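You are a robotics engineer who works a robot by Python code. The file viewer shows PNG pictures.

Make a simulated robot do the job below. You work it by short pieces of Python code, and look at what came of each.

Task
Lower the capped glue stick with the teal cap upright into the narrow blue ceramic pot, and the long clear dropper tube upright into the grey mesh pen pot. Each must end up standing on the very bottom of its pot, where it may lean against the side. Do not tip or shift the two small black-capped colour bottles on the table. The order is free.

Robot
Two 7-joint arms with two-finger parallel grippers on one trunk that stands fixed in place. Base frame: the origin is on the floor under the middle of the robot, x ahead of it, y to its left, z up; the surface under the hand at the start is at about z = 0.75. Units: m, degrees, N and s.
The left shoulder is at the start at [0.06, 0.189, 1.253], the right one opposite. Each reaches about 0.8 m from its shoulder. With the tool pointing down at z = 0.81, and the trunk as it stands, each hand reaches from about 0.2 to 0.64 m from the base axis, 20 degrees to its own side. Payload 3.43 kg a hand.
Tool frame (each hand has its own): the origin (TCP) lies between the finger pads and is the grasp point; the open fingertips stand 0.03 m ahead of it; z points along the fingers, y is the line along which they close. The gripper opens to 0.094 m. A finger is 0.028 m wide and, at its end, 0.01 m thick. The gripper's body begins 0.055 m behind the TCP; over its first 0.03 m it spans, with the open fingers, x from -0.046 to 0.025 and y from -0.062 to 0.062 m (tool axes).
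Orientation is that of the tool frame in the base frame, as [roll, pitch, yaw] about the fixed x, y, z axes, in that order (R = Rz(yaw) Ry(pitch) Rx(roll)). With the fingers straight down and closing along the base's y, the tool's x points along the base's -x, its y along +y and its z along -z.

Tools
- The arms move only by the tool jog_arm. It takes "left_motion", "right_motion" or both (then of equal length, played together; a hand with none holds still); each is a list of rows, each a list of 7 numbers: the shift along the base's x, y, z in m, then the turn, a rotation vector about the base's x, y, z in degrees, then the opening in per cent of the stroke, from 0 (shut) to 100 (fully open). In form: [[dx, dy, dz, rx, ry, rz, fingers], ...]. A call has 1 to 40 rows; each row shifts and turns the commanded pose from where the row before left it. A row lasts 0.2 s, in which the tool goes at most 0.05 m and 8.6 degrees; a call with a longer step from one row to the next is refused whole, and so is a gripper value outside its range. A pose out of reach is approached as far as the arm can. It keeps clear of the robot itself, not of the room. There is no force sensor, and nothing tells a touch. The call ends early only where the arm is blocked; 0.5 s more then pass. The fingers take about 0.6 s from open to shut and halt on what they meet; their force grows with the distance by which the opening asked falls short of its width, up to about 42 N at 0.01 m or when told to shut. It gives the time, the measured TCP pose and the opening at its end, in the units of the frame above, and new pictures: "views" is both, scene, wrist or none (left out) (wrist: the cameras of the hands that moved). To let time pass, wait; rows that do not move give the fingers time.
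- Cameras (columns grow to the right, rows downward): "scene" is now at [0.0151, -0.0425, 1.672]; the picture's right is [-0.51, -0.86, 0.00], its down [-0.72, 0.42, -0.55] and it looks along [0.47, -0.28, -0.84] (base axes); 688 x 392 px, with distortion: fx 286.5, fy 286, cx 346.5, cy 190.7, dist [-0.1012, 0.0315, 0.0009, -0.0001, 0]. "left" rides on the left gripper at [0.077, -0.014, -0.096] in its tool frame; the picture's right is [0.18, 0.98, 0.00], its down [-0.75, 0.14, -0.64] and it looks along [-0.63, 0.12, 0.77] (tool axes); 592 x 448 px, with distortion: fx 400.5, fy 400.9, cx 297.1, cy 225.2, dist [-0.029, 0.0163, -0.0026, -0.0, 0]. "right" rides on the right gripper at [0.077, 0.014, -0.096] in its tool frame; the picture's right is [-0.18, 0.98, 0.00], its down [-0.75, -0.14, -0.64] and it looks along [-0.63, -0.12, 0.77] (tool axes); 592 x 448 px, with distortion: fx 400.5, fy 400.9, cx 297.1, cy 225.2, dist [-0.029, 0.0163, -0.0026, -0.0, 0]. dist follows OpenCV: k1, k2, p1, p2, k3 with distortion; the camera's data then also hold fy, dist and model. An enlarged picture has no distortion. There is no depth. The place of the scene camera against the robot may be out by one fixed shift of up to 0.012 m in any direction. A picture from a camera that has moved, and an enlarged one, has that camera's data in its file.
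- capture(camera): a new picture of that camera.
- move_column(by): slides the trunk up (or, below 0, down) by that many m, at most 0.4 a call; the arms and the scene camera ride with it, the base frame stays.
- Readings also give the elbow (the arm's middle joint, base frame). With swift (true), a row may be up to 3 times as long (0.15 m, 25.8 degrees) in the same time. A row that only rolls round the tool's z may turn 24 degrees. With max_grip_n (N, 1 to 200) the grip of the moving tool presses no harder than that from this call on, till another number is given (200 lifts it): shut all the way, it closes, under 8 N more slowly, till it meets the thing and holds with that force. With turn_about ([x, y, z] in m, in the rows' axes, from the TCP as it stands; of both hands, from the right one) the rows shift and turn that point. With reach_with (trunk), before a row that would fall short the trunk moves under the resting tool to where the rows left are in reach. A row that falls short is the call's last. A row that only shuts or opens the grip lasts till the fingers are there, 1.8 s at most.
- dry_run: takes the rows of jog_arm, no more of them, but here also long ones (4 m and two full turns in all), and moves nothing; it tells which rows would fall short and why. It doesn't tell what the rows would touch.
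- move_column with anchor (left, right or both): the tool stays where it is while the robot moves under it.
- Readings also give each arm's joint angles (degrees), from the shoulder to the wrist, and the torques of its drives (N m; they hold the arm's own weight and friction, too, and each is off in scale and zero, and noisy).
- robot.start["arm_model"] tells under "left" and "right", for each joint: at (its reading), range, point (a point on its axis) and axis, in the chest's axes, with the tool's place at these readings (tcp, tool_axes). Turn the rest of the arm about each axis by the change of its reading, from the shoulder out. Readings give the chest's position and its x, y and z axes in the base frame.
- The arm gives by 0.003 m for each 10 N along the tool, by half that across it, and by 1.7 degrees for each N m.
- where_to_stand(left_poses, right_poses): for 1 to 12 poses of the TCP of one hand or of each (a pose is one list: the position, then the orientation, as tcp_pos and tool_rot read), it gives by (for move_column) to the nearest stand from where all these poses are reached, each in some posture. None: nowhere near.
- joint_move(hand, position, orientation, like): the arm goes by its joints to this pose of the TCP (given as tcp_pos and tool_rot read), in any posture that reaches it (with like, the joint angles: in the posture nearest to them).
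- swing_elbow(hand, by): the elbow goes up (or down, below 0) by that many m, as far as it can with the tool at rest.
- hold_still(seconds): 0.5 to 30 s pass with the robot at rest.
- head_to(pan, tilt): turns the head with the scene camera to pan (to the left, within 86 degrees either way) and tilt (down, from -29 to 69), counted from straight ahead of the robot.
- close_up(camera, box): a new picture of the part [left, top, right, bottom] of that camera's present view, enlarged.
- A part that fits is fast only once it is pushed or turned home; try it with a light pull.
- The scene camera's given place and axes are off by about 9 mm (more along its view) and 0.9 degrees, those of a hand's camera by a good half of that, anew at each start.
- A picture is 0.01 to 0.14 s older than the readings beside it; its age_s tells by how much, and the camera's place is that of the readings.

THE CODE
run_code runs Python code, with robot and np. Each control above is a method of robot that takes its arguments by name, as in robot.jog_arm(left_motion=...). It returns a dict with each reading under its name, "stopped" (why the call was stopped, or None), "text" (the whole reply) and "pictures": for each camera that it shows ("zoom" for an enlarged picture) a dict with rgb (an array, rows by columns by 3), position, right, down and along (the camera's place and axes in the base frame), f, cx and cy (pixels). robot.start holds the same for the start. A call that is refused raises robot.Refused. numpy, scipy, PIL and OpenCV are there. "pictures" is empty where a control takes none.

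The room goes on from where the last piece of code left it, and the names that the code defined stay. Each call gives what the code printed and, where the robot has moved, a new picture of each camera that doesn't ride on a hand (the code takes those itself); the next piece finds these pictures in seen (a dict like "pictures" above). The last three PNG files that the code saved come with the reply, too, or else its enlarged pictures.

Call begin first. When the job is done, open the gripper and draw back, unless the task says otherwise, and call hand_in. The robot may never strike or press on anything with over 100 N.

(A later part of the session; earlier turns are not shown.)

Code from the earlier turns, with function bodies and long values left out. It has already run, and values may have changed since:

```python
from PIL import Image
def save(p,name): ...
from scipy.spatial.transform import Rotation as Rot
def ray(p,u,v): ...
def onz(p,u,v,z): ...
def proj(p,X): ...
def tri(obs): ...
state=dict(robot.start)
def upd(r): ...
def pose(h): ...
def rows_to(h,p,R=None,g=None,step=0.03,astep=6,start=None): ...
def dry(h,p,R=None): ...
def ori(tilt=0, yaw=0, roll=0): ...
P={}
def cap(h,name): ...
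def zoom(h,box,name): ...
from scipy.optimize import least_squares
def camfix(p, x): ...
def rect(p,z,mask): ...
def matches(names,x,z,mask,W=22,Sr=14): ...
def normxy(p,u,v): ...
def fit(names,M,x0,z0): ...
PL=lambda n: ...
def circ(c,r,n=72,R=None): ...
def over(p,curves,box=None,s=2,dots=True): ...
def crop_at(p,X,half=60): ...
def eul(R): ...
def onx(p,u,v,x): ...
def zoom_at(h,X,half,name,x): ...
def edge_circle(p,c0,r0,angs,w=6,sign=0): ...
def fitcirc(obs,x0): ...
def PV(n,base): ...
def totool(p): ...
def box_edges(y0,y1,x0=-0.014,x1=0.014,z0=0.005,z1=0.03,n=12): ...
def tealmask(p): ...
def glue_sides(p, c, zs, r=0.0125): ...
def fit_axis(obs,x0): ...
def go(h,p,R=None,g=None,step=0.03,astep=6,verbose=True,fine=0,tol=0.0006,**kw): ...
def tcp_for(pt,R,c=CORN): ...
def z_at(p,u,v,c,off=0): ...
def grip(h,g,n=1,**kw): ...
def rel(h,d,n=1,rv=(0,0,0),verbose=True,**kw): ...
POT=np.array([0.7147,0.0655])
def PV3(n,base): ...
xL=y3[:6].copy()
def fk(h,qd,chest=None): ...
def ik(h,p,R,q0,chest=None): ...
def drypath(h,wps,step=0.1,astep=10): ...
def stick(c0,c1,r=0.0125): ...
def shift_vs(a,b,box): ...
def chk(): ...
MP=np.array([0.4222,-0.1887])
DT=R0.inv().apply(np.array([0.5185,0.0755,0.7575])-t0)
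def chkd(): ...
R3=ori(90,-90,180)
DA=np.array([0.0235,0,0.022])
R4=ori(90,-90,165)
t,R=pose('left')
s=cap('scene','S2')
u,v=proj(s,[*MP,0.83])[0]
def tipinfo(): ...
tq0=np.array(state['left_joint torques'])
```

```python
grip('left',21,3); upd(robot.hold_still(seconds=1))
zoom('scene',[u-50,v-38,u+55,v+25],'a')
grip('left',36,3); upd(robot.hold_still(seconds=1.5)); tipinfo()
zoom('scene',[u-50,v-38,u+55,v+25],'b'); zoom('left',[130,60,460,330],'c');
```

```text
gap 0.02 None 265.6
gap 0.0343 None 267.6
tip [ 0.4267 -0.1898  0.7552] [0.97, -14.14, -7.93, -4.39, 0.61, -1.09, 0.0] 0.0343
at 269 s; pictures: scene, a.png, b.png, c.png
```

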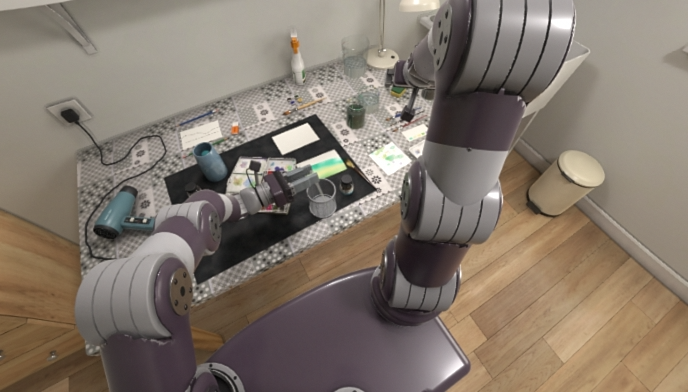

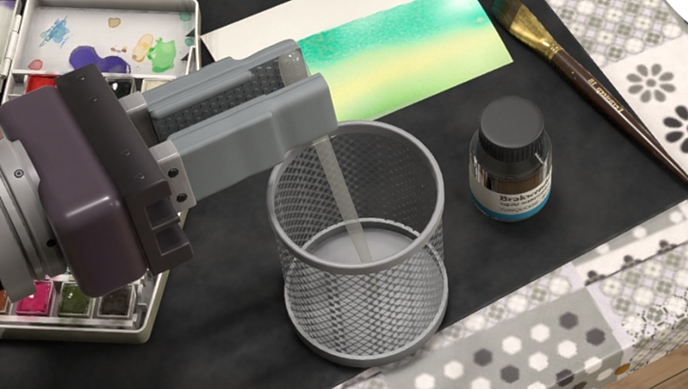

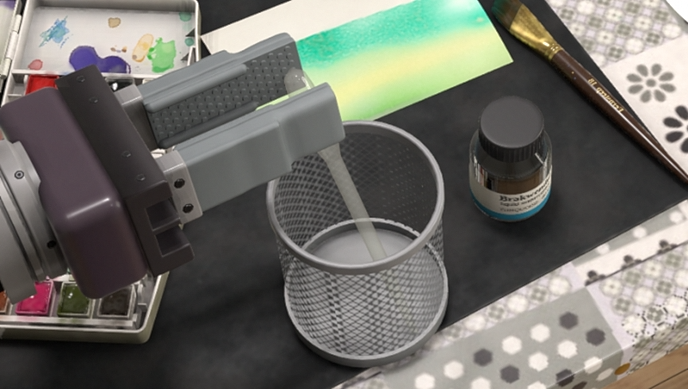

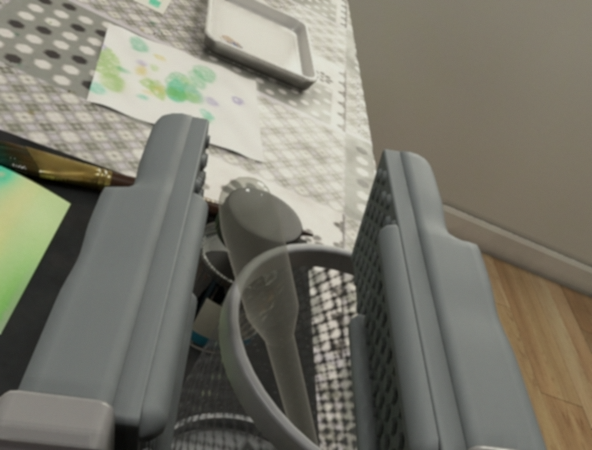

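```python
rel('left',[0.003,0.012,0.002],3)
rel('left',[0.0,0.04,0.01],5)
upd(robot.hold_still(seconds=2))
zoom('scene',[u-50,v-38,u+55,v+25],'b')
go('left',[0.425,-0.06,0.94],ori(80,-90,170),g=100,step=0.015,max_grip_n=200)
zoom_at('left',[*MP,0.83],130,'E1',xL);
```

```text
left [0.4636, -0.1526, 0.8843] [90.3, -74.8, -0.5] gap 0.0343 [-18.5, 52.8, 60.2, 36.8, -74.1, -80.9, -136.1]
left [0.4649, -0.1125, 0.8956] [90.4, -75.0, -0.6] gap 0.0343 [-13.3, 48.1, 63.1, 40.0, -78.5, -83.7, -136.9]
left [ 0.4255 -0.0589  0.9379] [135.0, -76.1, -44.3] gap 0.094 err [ 0.0005  0.0011 -0.0021] 0.28 t 275.5 [-7.1, 21.3, 74.1, 57.3, -88.2, -78.1, -142.5]
at 275 s; pictures: scene, b.png, E1f.png, E1.png
```

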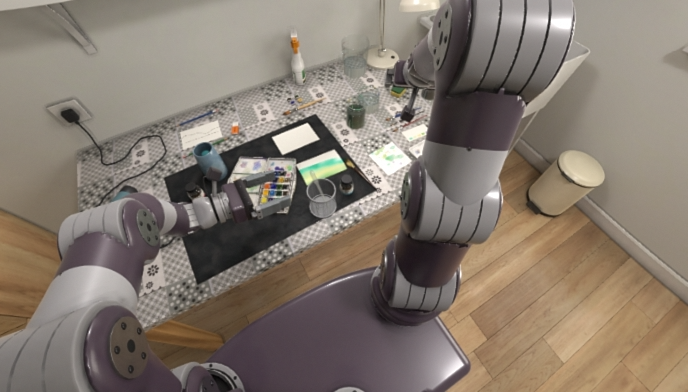

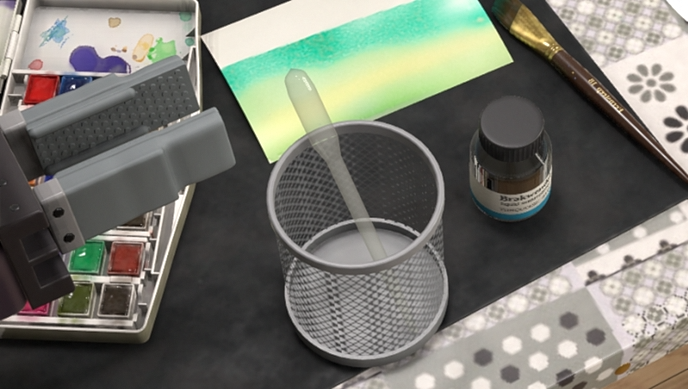

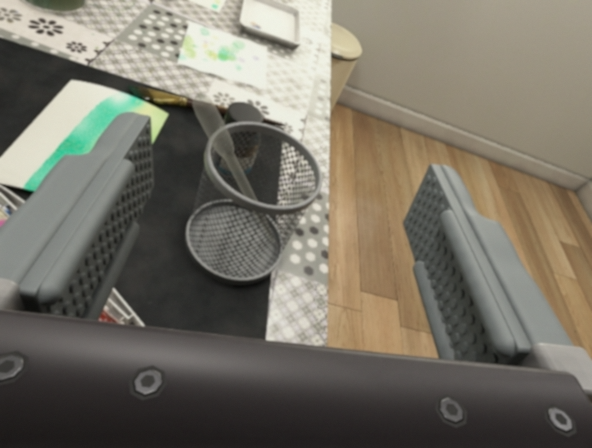

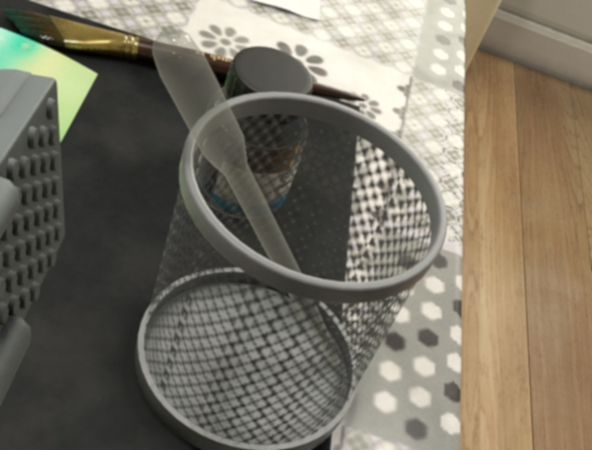

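```python
go('left',[0.41,-0.085,0.87],ori(90,-90,175),step=0.015)
zoom_at('left',[*MP,0.82],125,'E2',xL)
q=PL('E2'); q['rgb']=(255*(q['rgb']/255.)**0.75).astype(np.uint8)
Image.fromarray(over(q,[circ([*MP,0.757],0.038,48),circ([*MP,0.852],0.038,48)],None,2)).save('m.png')
```

```text
left [ 0.4081 -0.0852  0.8717] [90.6, -84.8, -0.2] gap 0.094 err [-0.0019 -0.0002  0.0017] 0.45 t 276.8 [-11.2, 41.8, 74.8, 44.2, -79.2, -86.3, -156.1]
at 277 s; pictures: scene, E2f.png, E2.png, m.png
```

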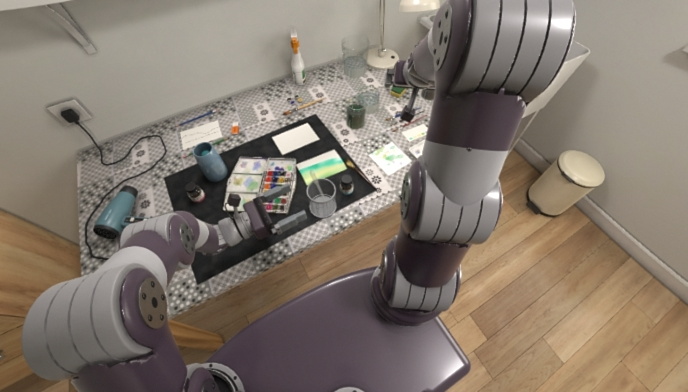

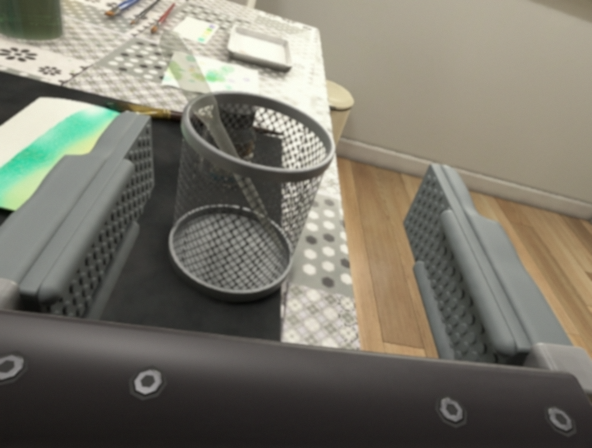

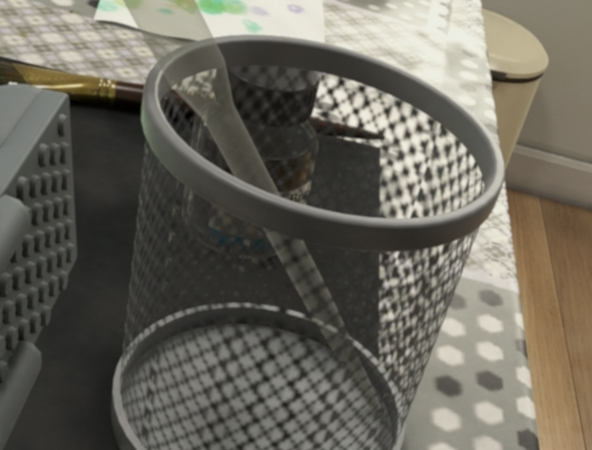

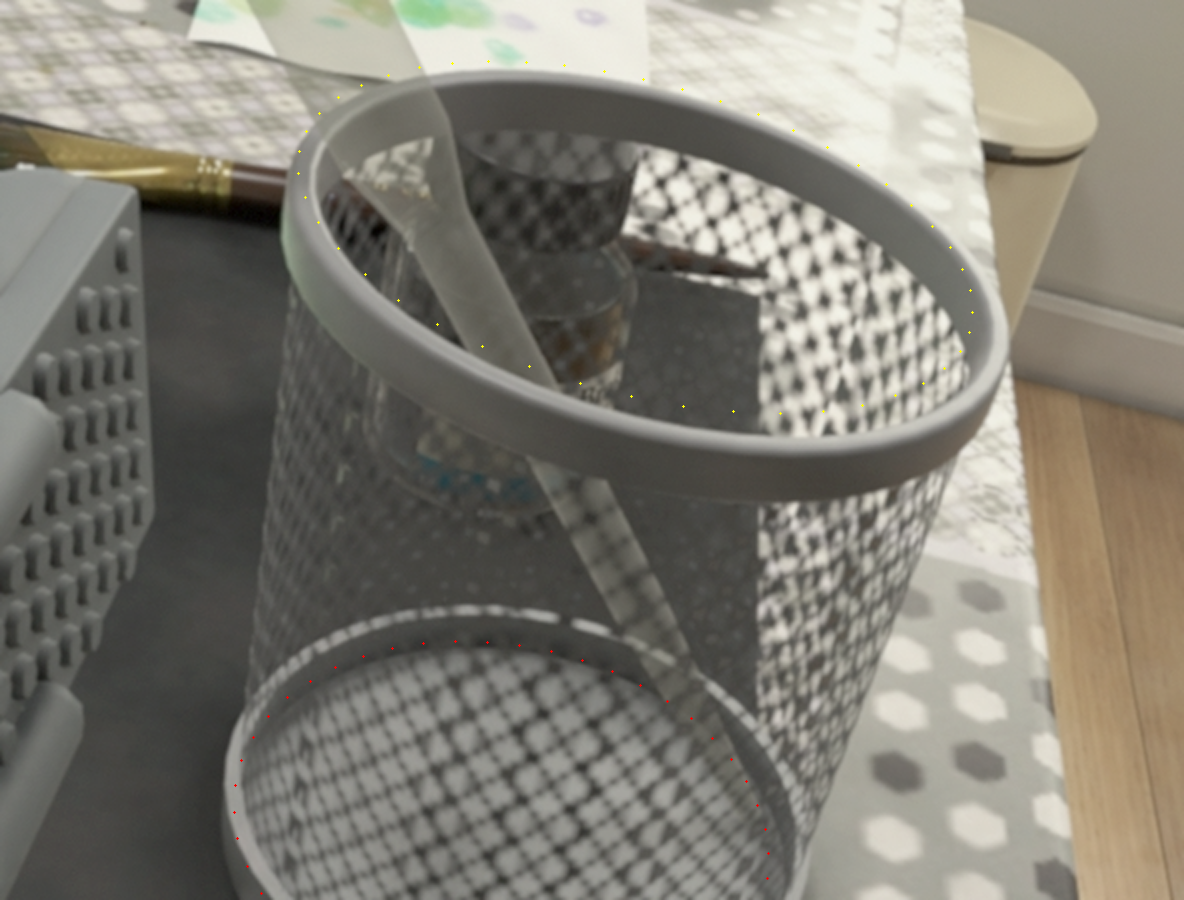

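```python
def ony(p,u,v,y):
    o,d=ray(p,u,v); return o+d*(y-o[1])/d[1]
for n,pts in dict(E2=[(197,68),(290,250),(385,420)],E1=[(167,30),(238,172),(343,375)]).items():
    X=np.array([ony(PL(n),*uv,-0.1895) for uv in pts]); d=X[0]-X[-1]; print(X,np.degrees(np.arctan2(d[0],d[2])))
go('left',[0.43,-0.02,0.97],R3,step=0.02)
go('left',[0.44,0.03,0.97],ori(60,-35,100),step=0.02)
az=np.degrees(np.arctan2(0.03-0.189,0.45-0.0595))
go('left',[0.45,0.03,0.97],ori(55,az,0),step=0.02)
go('left',[0.45,0.03,0.97],ori(0,az,0),step=0.02)
drypath('left',[([0.463,-0.19,0.97],ori(0,0)),([0.463,-0.19,0.885],ori(0,0)),([0.445,-0.19,0.915],ori(31,0))],astep=5,step=0.03)
```

```text
[[ 0.451  -0.1895  0.8535]
 [ 0.4226 -0.1895  0.8121]
 [ 0.385  -0.1895  0.7612]] 35.55828074582485
[[ 0.4729 -0.1895  0.8833]
 [ 0.4449 -0.1895  0.8437]
 [ 0.3855 -0.1895  0.7621]] 35.79470276788167
left [ 0.432  -0.0194  0.9683] [-24.4, -89.9, 114.0] gap 0.094 err [ 0.002   0.0006 -0.0017] 0.41 t 278.5 [-0.3, 22.2, 75.9, 53.4, -90.0, -90.2, -151.6]
left [0.4383 0.0296 0.9717] [120.7, -8.6, 49.5] gap 0.094 err [-0.0017 -0.0004  0.0017] 0.52 t 282.8 [-13.4, -7.0, 60.6, 109.7, -27.5, -44.5, -91.1]
left [0.4488 0.0288 0.97  ] [179.5, 54.6, 157.8] gap 0.094 err [-0.0012 -0.0012  0.    ] 0.61 t 286.9 [-22.5, -3.4, 53.4, 111.9, 1.1, -36.6, -0.7]
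left [0.4508 0.0307 0.9699] [-179.9, 0.0, 157.8] gap 0.094 err [ 0.0008  0.0007 -0.0001] 0.11 t 289.3 [-21.8, 23.0, 22.3, 88.0, 0.4, 46.6, -0.5]
[8, 11, 18] left hand would fall short: row 6, 7, 8 (row 6: joint 6 at its end (1 is at the shoulder); short by 0.019 m and 2.0 degrees; another posture of the arm reaches the last pose; with reach_with the robot looks for a place from which the rows are in reach)
at 289 s; pictures: scene
```

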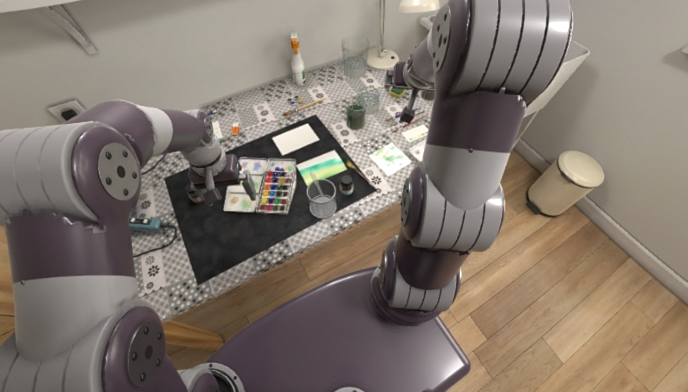

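```python
Rr=ori(6,0)
drypath('left',[([0.41,-0.19,0.95],Rr),([0.46,-0.19,0.93],Rr),([0.46,-0.19,0.885],Rr),([0.445,-0.19,0.915],ori(37,0))],astep=5,step=0.03)
go('left',[0.41,-0.19,0.96],ori(3,0),step=0.02)
zoom_at('left',[*MP,0.83],150,'E3',xL)
go('left',[0.455,-0.19,0.93],Rr,g=40,step=0.015)
cap('left','E4f'); zoom('left',[150,0,450,260],'E4');
```

```text
[8, 10, 12, 19] every row is in reach
left [ 0.4098 -0.1904  0.959 ] [-179.8, 3.1, -180.0] gap 0.094 err [-0.0002 -0.0004 -0.001 ] 0.22 t 292.2 [-48.2, 42.1, 14.6, 65.5, -2.7, 55.6, 49.6]
left [ 0.4551 -0.1892  0.9312] [179.9, 6.0, 179.9] gap 0.0373 err [0.0001 0.0008 0.0012] 0.13 t 293.6 [-45.4, 50.5, 12.6, 57.7, -5.3, 55.0, 48.1]
at 294 s; pictures: scene, E3.png, E4f.png, E4.png
```

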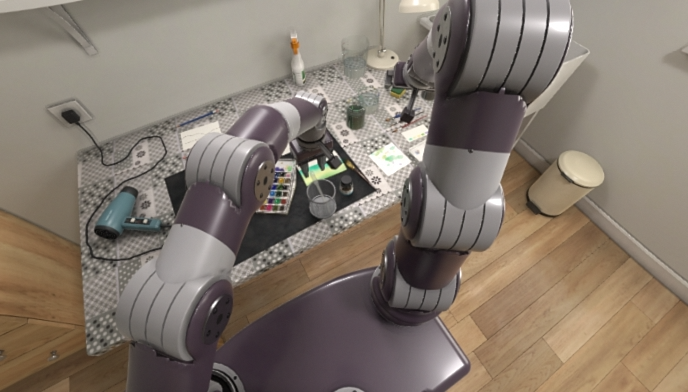

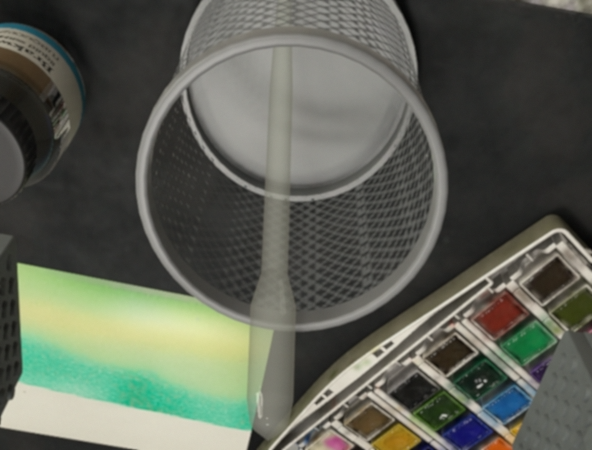

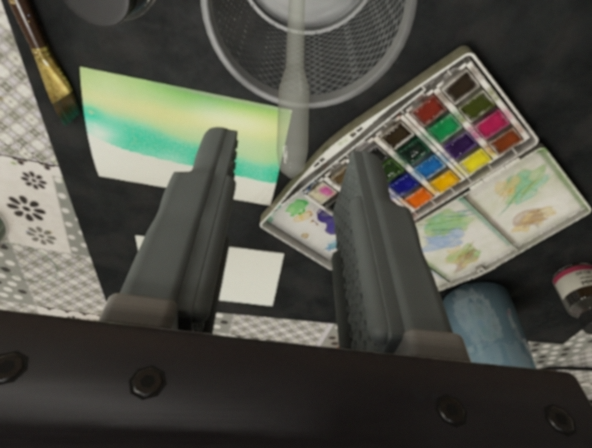

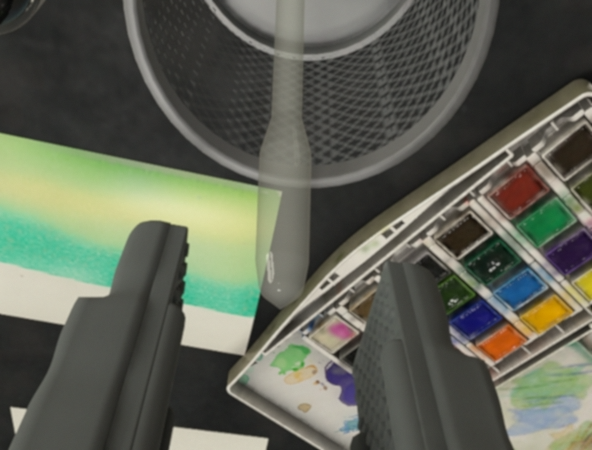

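```python
obsl={'E2':[(197,68),(290,250),(385,420)],'E1':[(167,30),(238,172),(343,375)],'E3':[(282,55),(276,265),(271,380)],'E4':[(289,5),(286,115),(283,260)]}
def fitline(obsl,x0,z0=0.76,z1=0.87):
    rs=[ray(PL(n),*uv) for n in obsl for uv in obsl[n]]
    def f(x):
        a=np.array([x[0],x[1],z0]); d=np.array([x[2],x[3],z1])-a; d/=np.linalg.norm(d)
        return [ (o-a)@np.cross(d,r)/np.linalg.norm(np.cross(d,r)) for o,r in rs]
    s=least_squares(f,x0); a=np.array([*s.x[:2],z0]); b=np.array([*s.x[2:],z1]); print('res',np.abs(s.fun).max()); return a,b
a,b=fitline(obsl,[0.385,-0.19,0.46,-0.19]); dl=(b-a)/np.linalg.norm(b-a); print(a,b,dl,np.degrees(np.arccos(dl[2])),'az',np.degrees(np.arctan2(dl[1],dl[0])))
def along(p,u,v):
    o,r=ray(p,u,v); s=np.linalg.lstsq(np.stack([dl,-r],1),o-a,rcond=None)[0]; return a+s[0]*dl
apex=along(PL('E4'),283,308); print('apex',apex,along(PL('E3'),270,440),along(PL('E1'),165,26),'tip',apex-0.155*dl)
azl=np.degrees(np.arctan2(dl[1],dl[0]))
Rr=ori(6,azl); gp=apex-0.018*dl; print(gp)
TIPC=np.array([0,0,0.027])
Tg=tcp_for([gp[0],gp[1],0.8575],Rr,TIPC); print(Tg)
go('left',Tg+[0,0,0.012],Rr,step=0.008)
e=Tg-pose('left')[0]; rel('left',e*[0.7,0.7,1],3); print(state['left_joint torques'])
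zoom('left',[150,0,450,260],'E5');
```

```text
res 0.0006704398366537312
[ 0.3897 -0.1996  0.76  ] [ 0.4624 -0.1877  0.87  ] [0.5491 0.0903 0.8308] 33.815411837072766 az 9.338094064261123
apex [ 0.4733 -0.1859  0.8866] [ 0.474  -0.1857  0.8877] [ 0.4734 -0.1859  0.8866] tip [ 0.3882 -0.1999  0.7578]
[ 0.4635 -0.1875  0.8717]
[ 0.4607 -0.1879  0.8844]
left [ 0.4612 -0.1862  0.8964] [-180.0, 6.3, -170.8] gap 0.0373 err [0.0005 0.0017 0.    ] 0.33 t 295.0 [-45.1, 54.6, 13.5, 55.7, -6.4, 52.6, 58.1]
left [0.4591, -0.1893, 0.8836] [-180.0, 6.3, -170.8] gap 0.0373 [-45.3, 55.9, 13.8, 55.1, -6.6, 51.5, 58.4]
[0.63, -16.44, -9.9, -5.1, -0.03, -0.13, 0.03]
at 296 s; pictures: scene, E5.png
```

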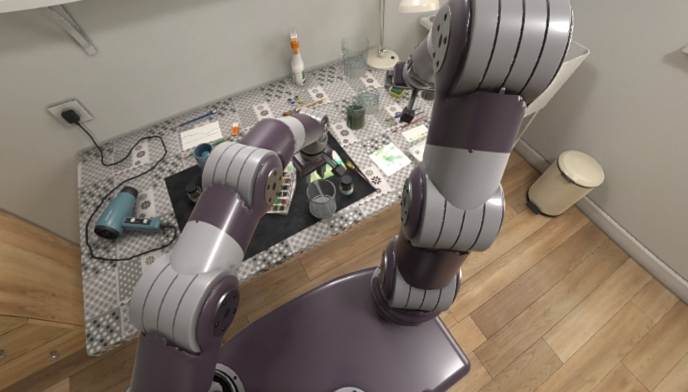

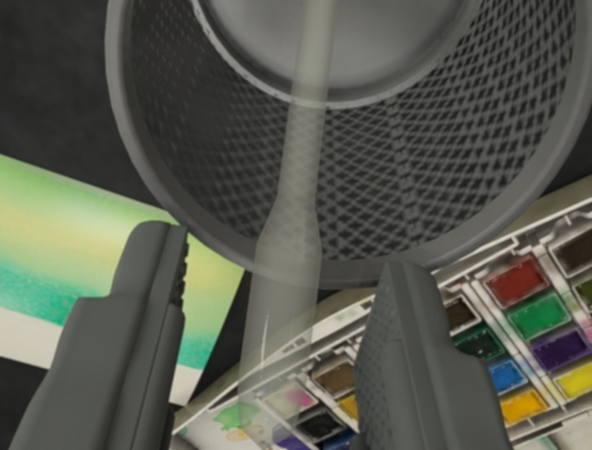

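```python
grip('left',21,max_grip_n=8); grip('left',0,3,max_grip_n=8)
assert state['left_finger_gap']>0.01
t0,R0=pose('left'); tipw=apex-0.155*dl
DT2=R0.inv().apply(tipw-t0); DX=R0.inv().apply(dl); print(DT2,DX)
zoom('left',[150,0,450,260],'E6')
uu=np.array([np.cos(np.radians(azl)),np.sin(np.radians(azl)),0]); ax=np.cross([0,0,1],uu); lean0=np.degrees(np.arccos(dl[2]))
def lean_pose(lean,r,z):
    R=Rot.from_rotvec(ax*np.radians(lean-lean0))*R0
    return np.array([*MP,z])+r*uu-R.apply(DT2),R
r0=(tipw[:2]-MP)@uu[:2]; print(r0,(tipw[:2]-MP)@ax[:2])
wps=[lean_pose(29,r0+0.003,0.762),lean_pose(15,-0.008,0.763),lean_pose(3,0.020,0.763)]
drypath('left',wps,astep=2,step=0.01)
for p_,R_ in wps: go('left',p_,R_,step=0.005,astep=2)
t,R=pose('left'); print('tip',t+R.apply(DT2),R.apply(DX))
zoom('left',[150,0,450,260],'E7'); s=cap('scene','S2'); u,v=proj(s,[*MP,0.83])[0]; zoom('scene',[u-50,v-38,u+55,v+25],'b')
Image.fromarray(np.hstack([P[n]['rgb'] for n in('E6','E7')])).save('m.png')
```

```text
gap 0.0196 None 297.3
gap 0.0125 None 298.7
[0.0845 0.0005 0.1177] [-0.6417 -0.0004 -0.767 ]
-0.035342251775608347 -0.005493872730213155
[3, 11, 17] every row is in reach
left [ 0.4501 -0.1863  0.8939] [-179.8, 10.8, -170.9] gap 0.0125 err [-0.0001 -0.0019  0.0004] 0.12 t 299.7 [-47.1, 50.0, 17.2, 61.0, -12.4, 46.3, 64.3]
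left [ 0.4411 -0.1851  0.9045] [-179.8, 25.0, -170.8] gap 0.0125 err [ 0.0001  0.0009 -0.0008] 0.14 t 301.7 [-52.6, 44.0, 20.2, 70.2, -36.3, 38.7, 89.1]
left [ 0.4392 -0.1874  0.9077] [-179.9, 37.1, -170.8] gap 0.0125 err [ 0.0003 -0.0011 -0.0001] 0.23 t 303.4 [-56.8, 40.5, 27.5, 70.3, -57.9, 40.4, 111.3]
tip [ 0.4427 -0.1866  0.7629] [0.0483 0.0088 0.9988]
at 303 s; pictures: scene, S2.png, b.png, m.png
```

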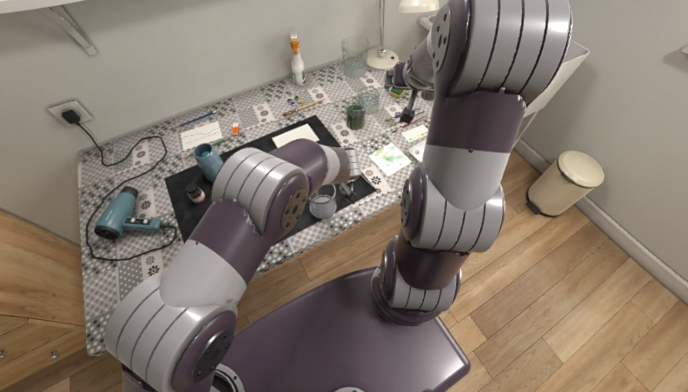

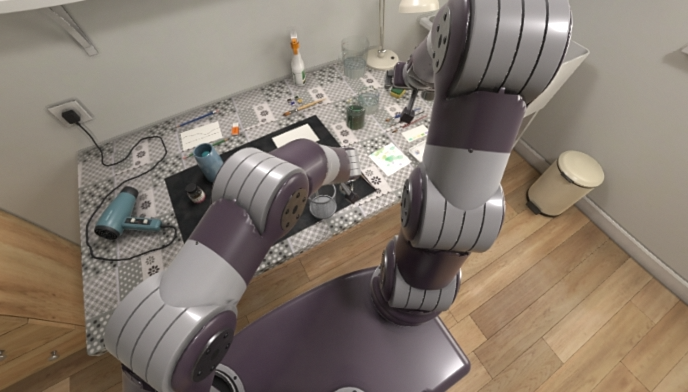

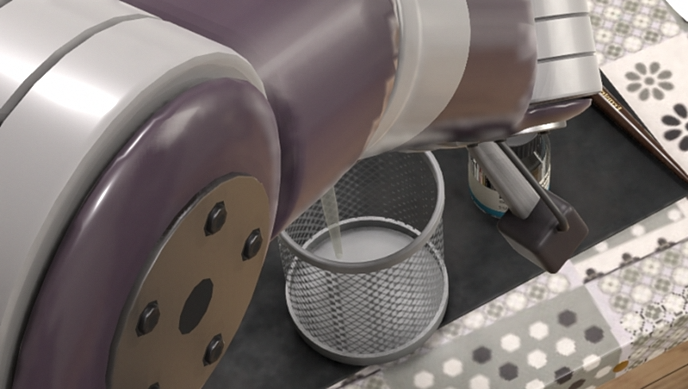

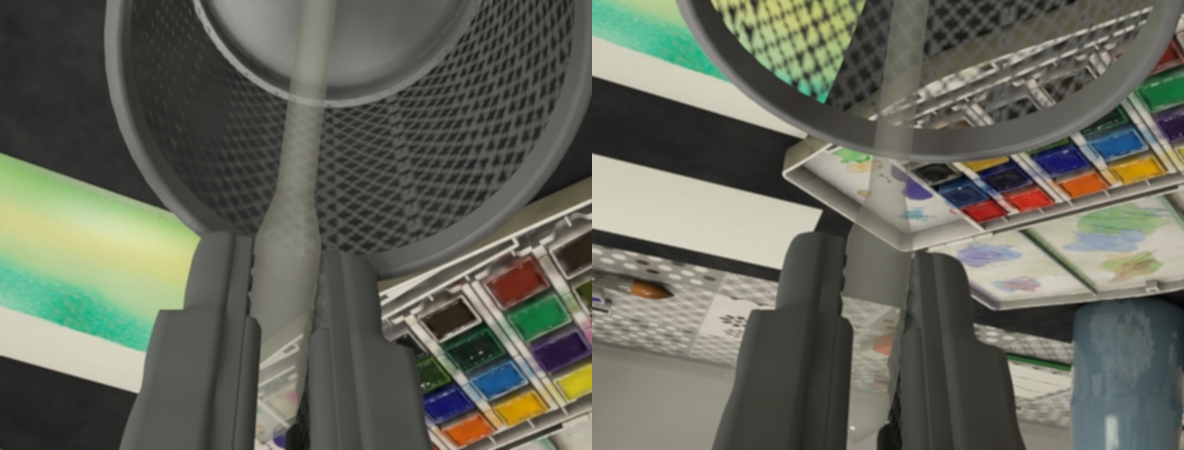

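```python
Rn=Rot.from_euler('z',-azl,degrees=True)*lean_pose(3,0,0.76)[1]
Tn=np.array([MP[0]+0.026,MP[1]-0.0005,0.7615])-Rn.apply(DT2)
go('left',Tn,Rn,step=0.003,astep=2)
def tipinfo():
    t,R=pose('left'); print('tip',t+R.apply(DT2),R.apply(DX),state['left_joint torques'])
tipinfo(); tq0=np.array(state['left_joint torques'])
for k in range(8):
    rel('left',[0,0,-0.001],1,verbose=False); tipinfo(); tq=np.array(state['left_joint torques'])
    if abs(tq[5]-tq0[5])>0.22 or abs(tq[4]-tq0[4])>0.22: break
zoom('left',[150,0,450,260],'E7'); zoom('scene',[u-50,v-38,u+55,v+25],'b');
```

```text
left [ 0.4453 -0.1898  0.907 ] [179.7, 36.8, 179.4] gap 0.0125 err [ 0.0002 -0.0003  0.0007] 0.32 t 304.8 [-55.3, 38.2, 29.3, 72.5, -63.0, 33.6, 107.3]
tip [ 0.4482 -0.1888  0.7622] [ 0.0543 -0.0049  0.9985] [0.85, -14.58, -10.0, -5.07, -0.26, 0.19, -0.02]
tip [ 0.4494 -0.187   0.7607] [ 0.0543 -0.0049  0.9985] [0.79, -13.54, -10.21, -5.03, -0.28, 0.17, -0.05]
tip [ 0.4485 -0.1866  0.7587] [ 0.0561 -0.0049  0.9984] [1.05, -13.86, -9.66, -5.34, -0.32, 0.19, -0.02]
tip [ 0.4489 -0.188   0.7596] [ 0.0561 -0.0049  0.9984] [0.43, -13.66, -9.94, -5.76, -0.36, 0.27, 0.04]
tip [ 0.4492 -0.1884  0.7593] [ 0.0543 -0.0049  0.9985] [0.16, -12.88, -9.53, -4.52, -0.18, 0.18, 0.04]
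tip [ 0.449  -0.1883  0.7593] [ 0.0526 -0.002   0.9986] [0.61, -12.76, -8.1, -4.09, -0.07, 0.21, -0.05]
tip [ 0.4492 -0.1883  0.7592] [ 0.0508 -0.0047  0.9987] [-0.07, -11.57, -7.69, -3.52, 0.11, -0.05, 0.02]
at 308 s; pictures: scene, E7.png, b.png
```

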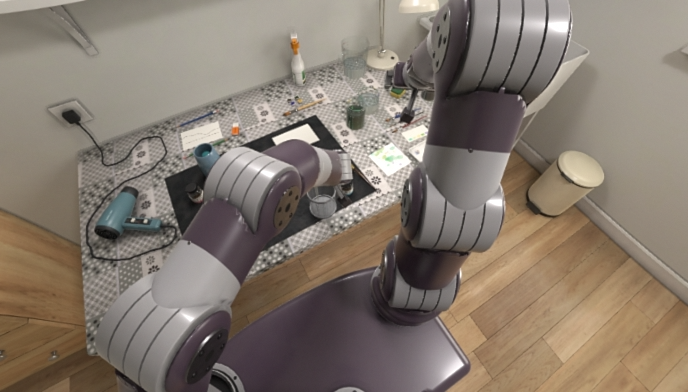

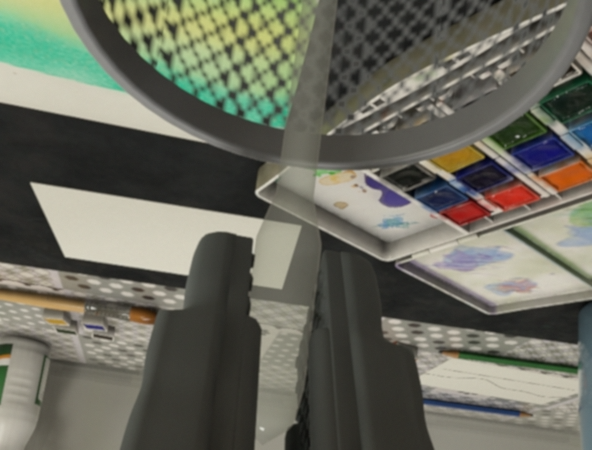

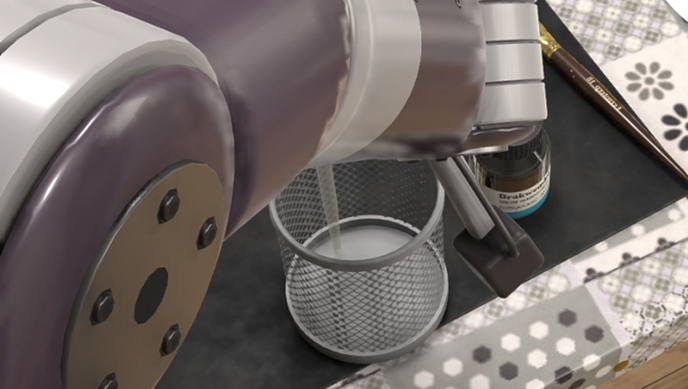

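```python
rel('left',[0,0,0.0023],1,verbose=False); tipinfo()
grip('left',0,2,max_grip_n=3)
grip('left',18,3); upd(robot.hold_still(seconds=2))
zoom('left',[150,0,450,260],'a1'); zoom('scene',[u-50,v-38,u+55,v+25],'b1')
grip('left',30,3); upd(robot.hold_still(seconds=5))
zoom('left',[150,0,450,260],'a2'); zoom('scene',[u-50,v-38,u+55,v+25],'b2')
Image.fromarray(np.vstack([np.hstack([P[n]['rgb'] for n in('a1','a2')]),np.hstack([P[n]['rgb'][:,50:642] for n in('b1','b2')])])).save('m.png')
```

```text
tip [ 0.4474 -0.1877  0.7586] [ 0.0561 -0.0088  0.9984] [0.63, -13.59, -9.8, -4.67, -0.15, 0.1, 0.02]
gap 0.0126 None 309.5
gap 0.0167 None 310.5
gap 0.0286 None 313.5
at 319 s; pictures: scene, a2.png, b2.png, m.png
```

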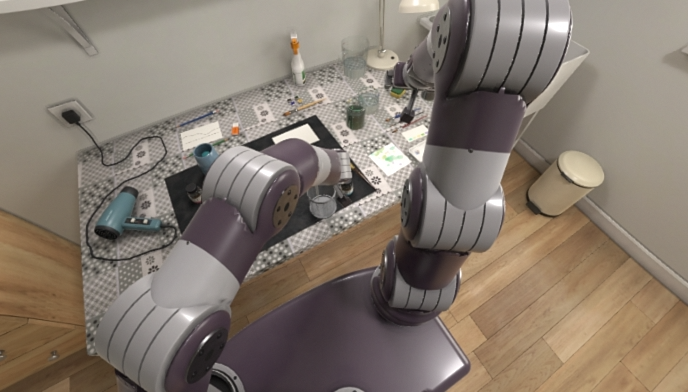

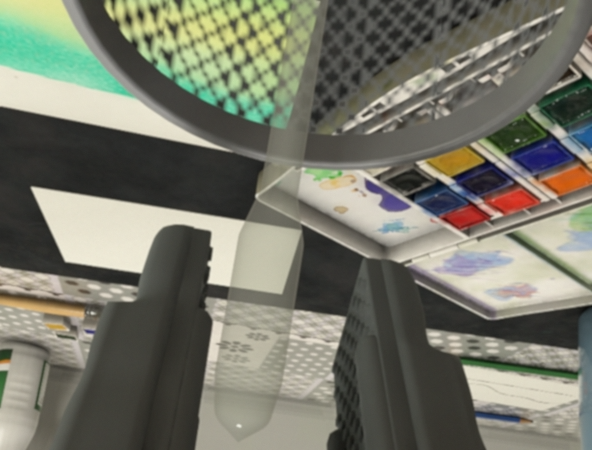

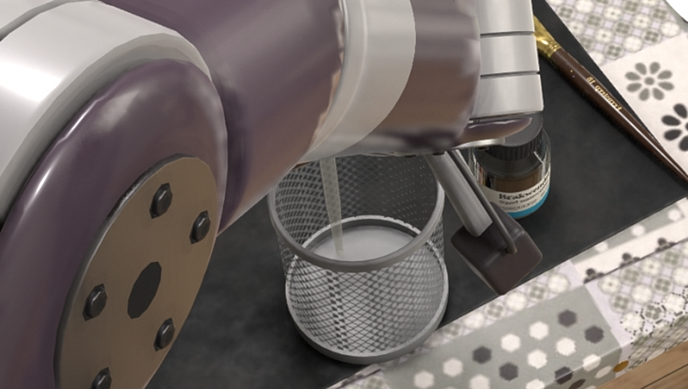

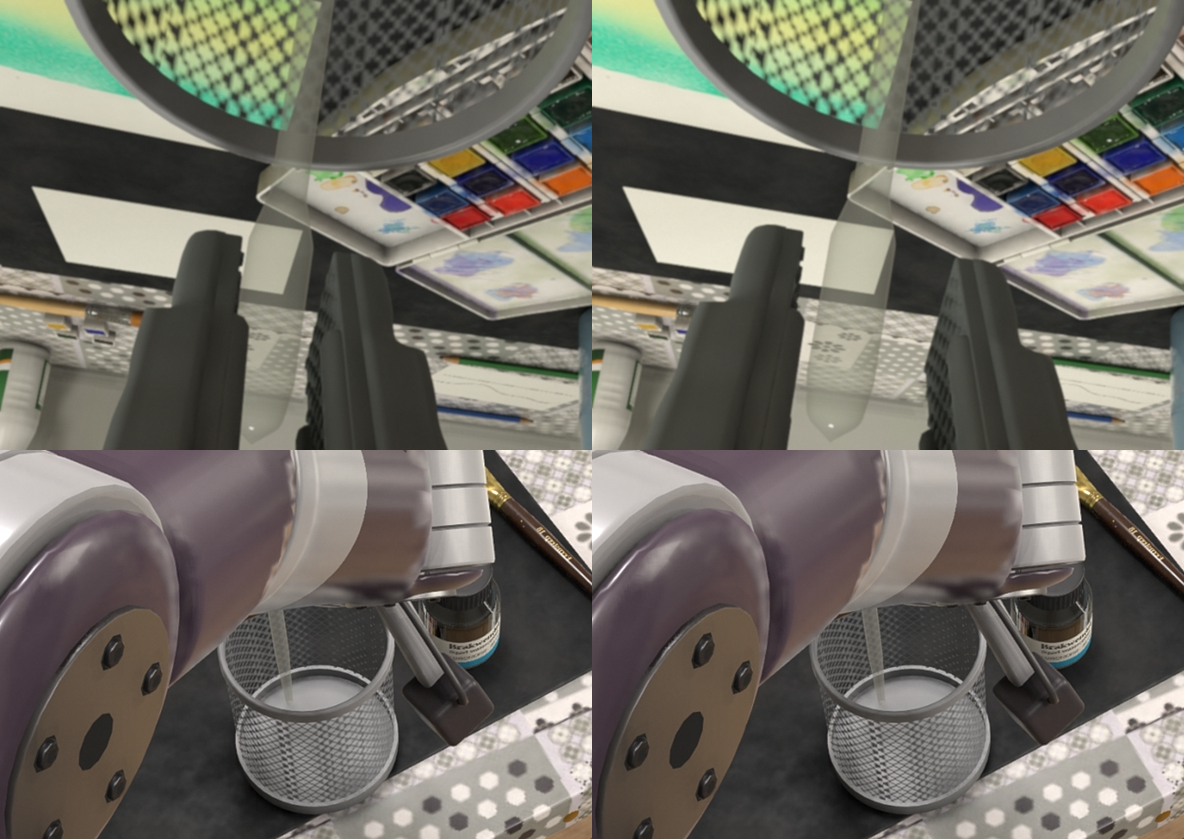

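```python
grip('left',45,3)
upd(robot.hold_still(seconds=25))
zoom('left',[150,0,450,260],'a3'); zoom('scene',[u-50,v-38,u+55,v+25],'b3')
Image.fromarray(np.vstack([np.hstack([P[n]['rgb'] for n in('a2','a3')]),np.hstack([P[n]['rgb'][:,50:642] for n in('b2','b3')])])).save('m.png')
```

```text
gap 0.0429 None 319.7
at 345 s; pictures: scene, a3.png, b3.png, m.png
```

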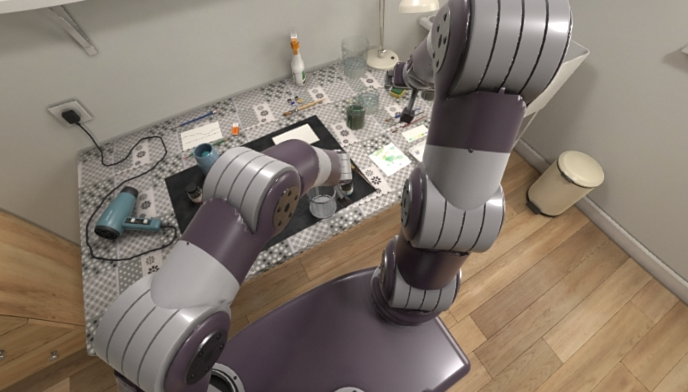

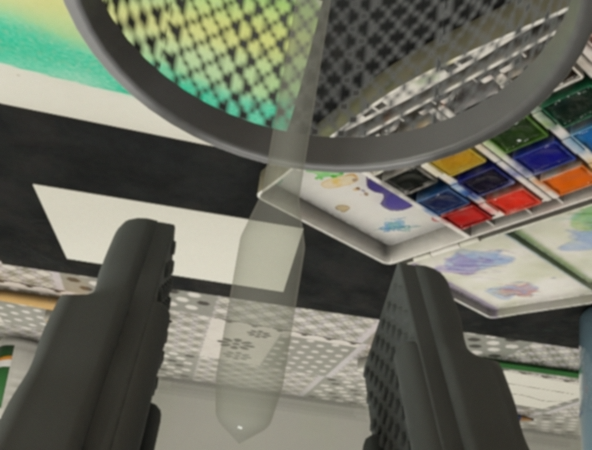

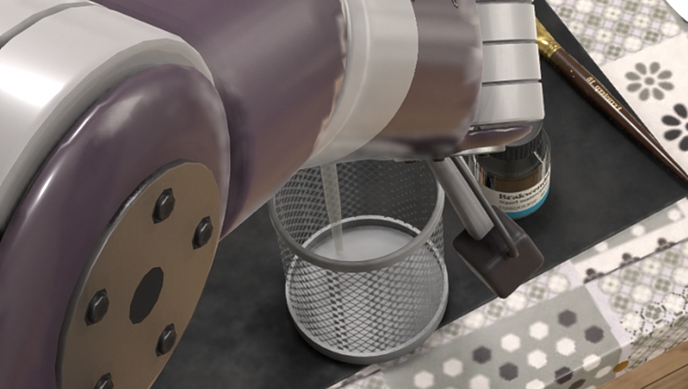

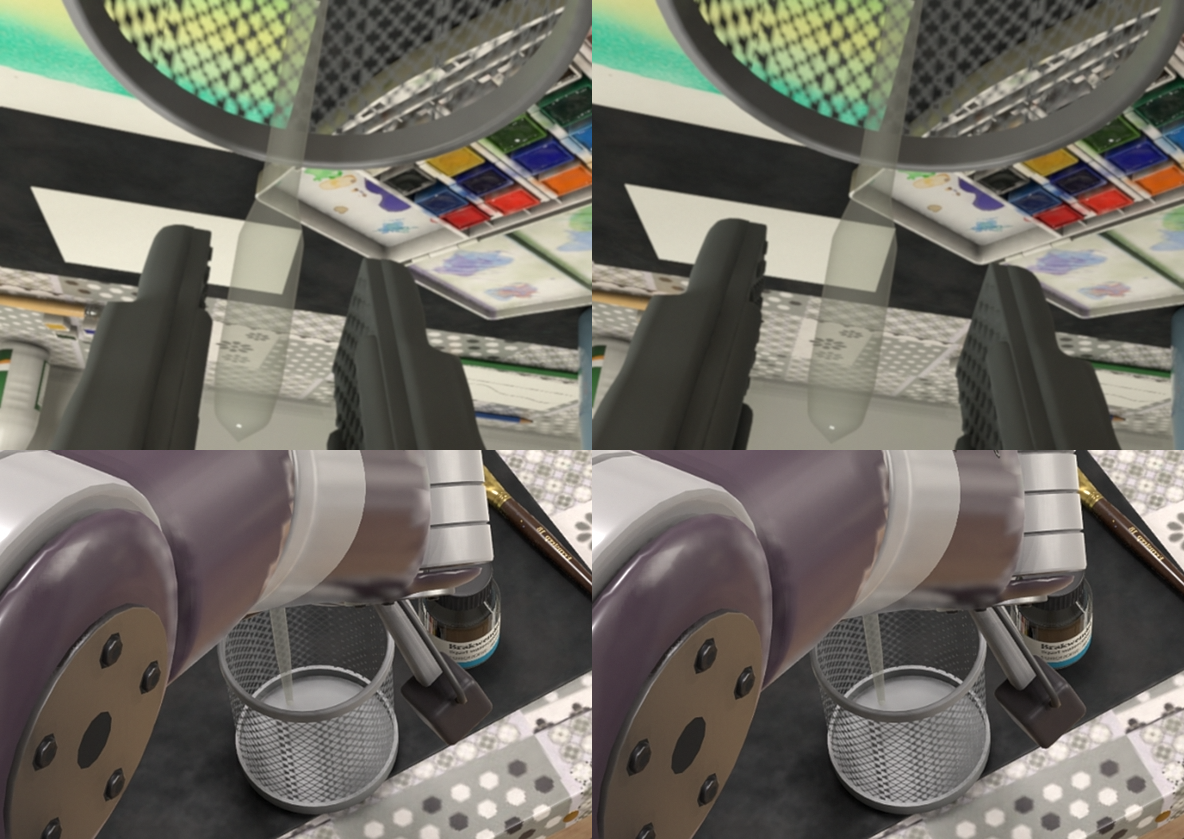

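```python
grip('left',75,2,max_grip_n=200)
rel('left',[-0.015,0,0.07],7)
go('left',[0.40,-0.08,1.0],ori(5,-60),g=100,step=0.02)
zoom_at('left',[*MP,0.83],150,'Z1',xL)
go('left',[0.36,-0.15,1.0],ori(3,-25),step=0.02)
zoom_at('left',[*MP,0.83],150,'Z2',xL)
Image.fromarray(np.hstack([over(PL(n),[circ([*MP,0.8505],0.0397,36),circ([0.442,-0.2838,0.8155],0.013,20)],None,1)[:440] for n in('Z1','Z2')])).save('m.png')
go('left',[0.53,0.10,1.04],ori(5,-5),step=0.025)
cap('left','Z3')
Image.fromarray(np.hstack([over(PL(n),[circ([*POT,0.879],0.030,36),circ([0.651,0.1425,0.8165],0.013,20)],crop_at(PL(n),[0.68,0.1,0.83],110),2) for n in('L2','Z3')])).save('n.png')
go('left',[0.42,0.26,1.10],ori(30,5),step=0.025)
upd(robot.hold_still(seconds=10))
s=cap('scene','S2'); zoom('scene',[175,130,385,275],'b');
```

```text
gap 0.0708 None 345.5
left [0.4308, -0.1869, 0.9722] [-180.0, 36.7, 179.8] gap 0.0708 [-56.5, 30.0, 26.1, 77.9, -55.3, 37.1, 99.2]
left [ 0.4008 -0.0812  1.0007] [-180.0, 4.8, 120.0] gap 0.0936 err [ 0.0008 -0.0012  0.0007] 0.20 t 350.2 [-37.5, 25.1, 11.1, 94.4, 2.7, 44.9, -24.2]
left [ 0.3581 -0.1497  0.9997] [179.9, 3.1, 154.9] gap 0.0936 err [-0.0019  0.0003 -0.0003] 0.17 t 352.1 [-49.2, 29.3, 9.7, 88.7, -1.8, 49.3, 25.4]
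left [0.5303 0.0992 1.0391] [-179.8, 4.9, 175.3] gap 0.0936 err [ 0.0003 -0.0008 -0.0009] 0.36 t 355.1 [-10.8, 30.9, 6.7, 81.4, -0.4, 56.1, 6.1]
left [0.4177 0.2607 1.1006] [179.7, 30.1, -175.5] gap 0.0936 err [-0.0023  0.0007  0.0006] 0.45 t 357.5 [13.9, -9.6, 15.9, 120.9, 11.4, 23.3, -18.6]
at 368 s; pictures: scene, n.png, S2.png, b.png
```

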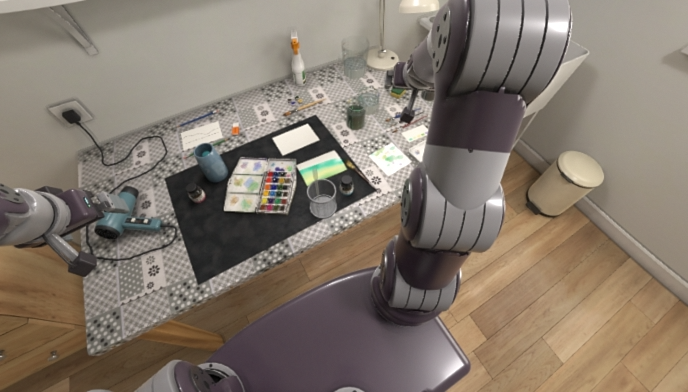

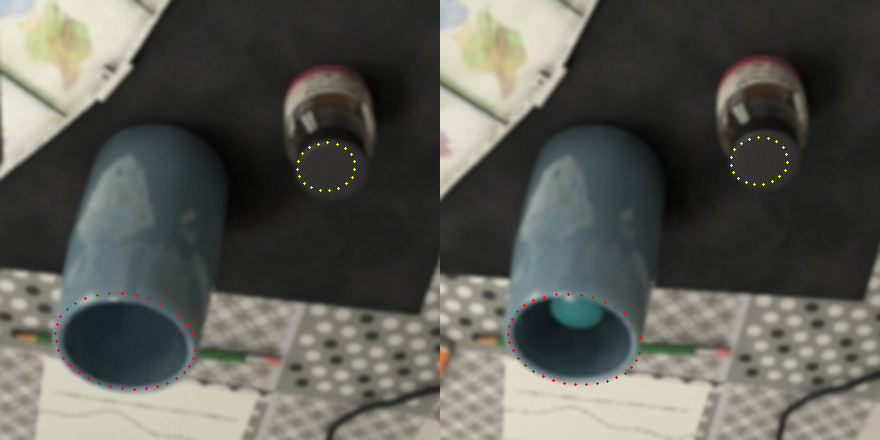

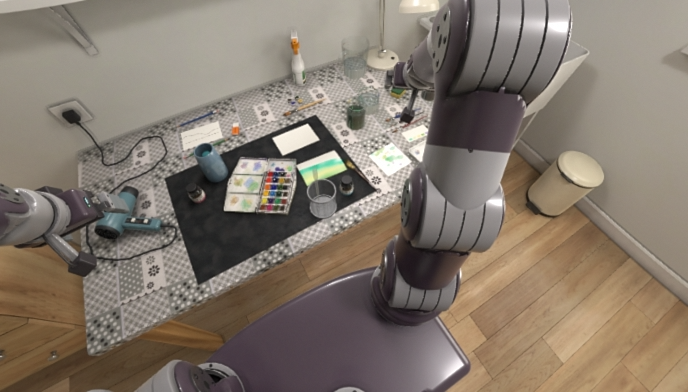

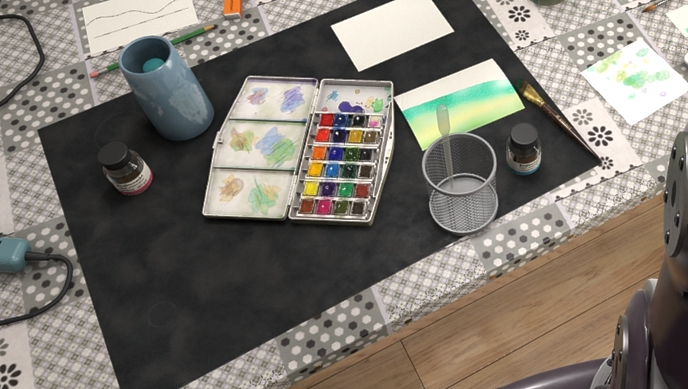

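View /workdir/runs/start0/m.png

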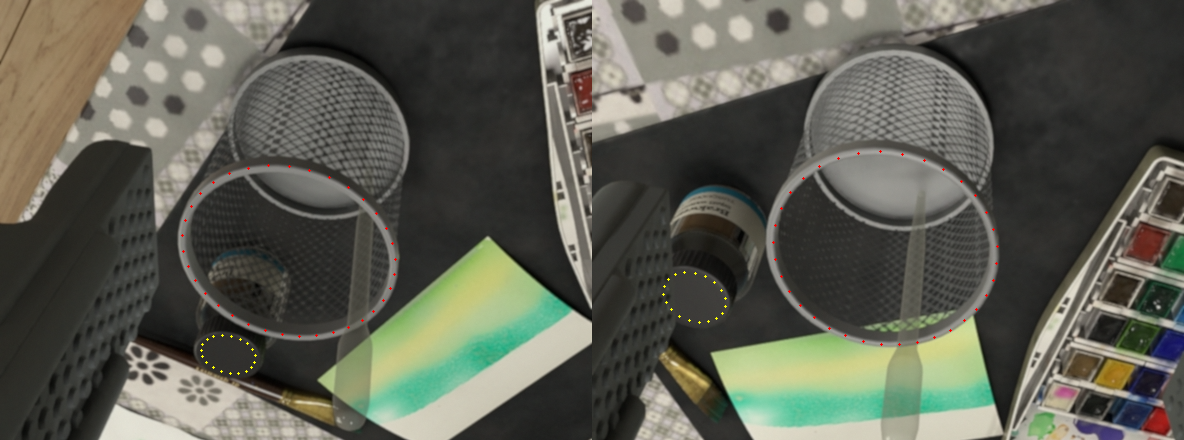

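Request:
hand_in()

```text
Handed in.
```

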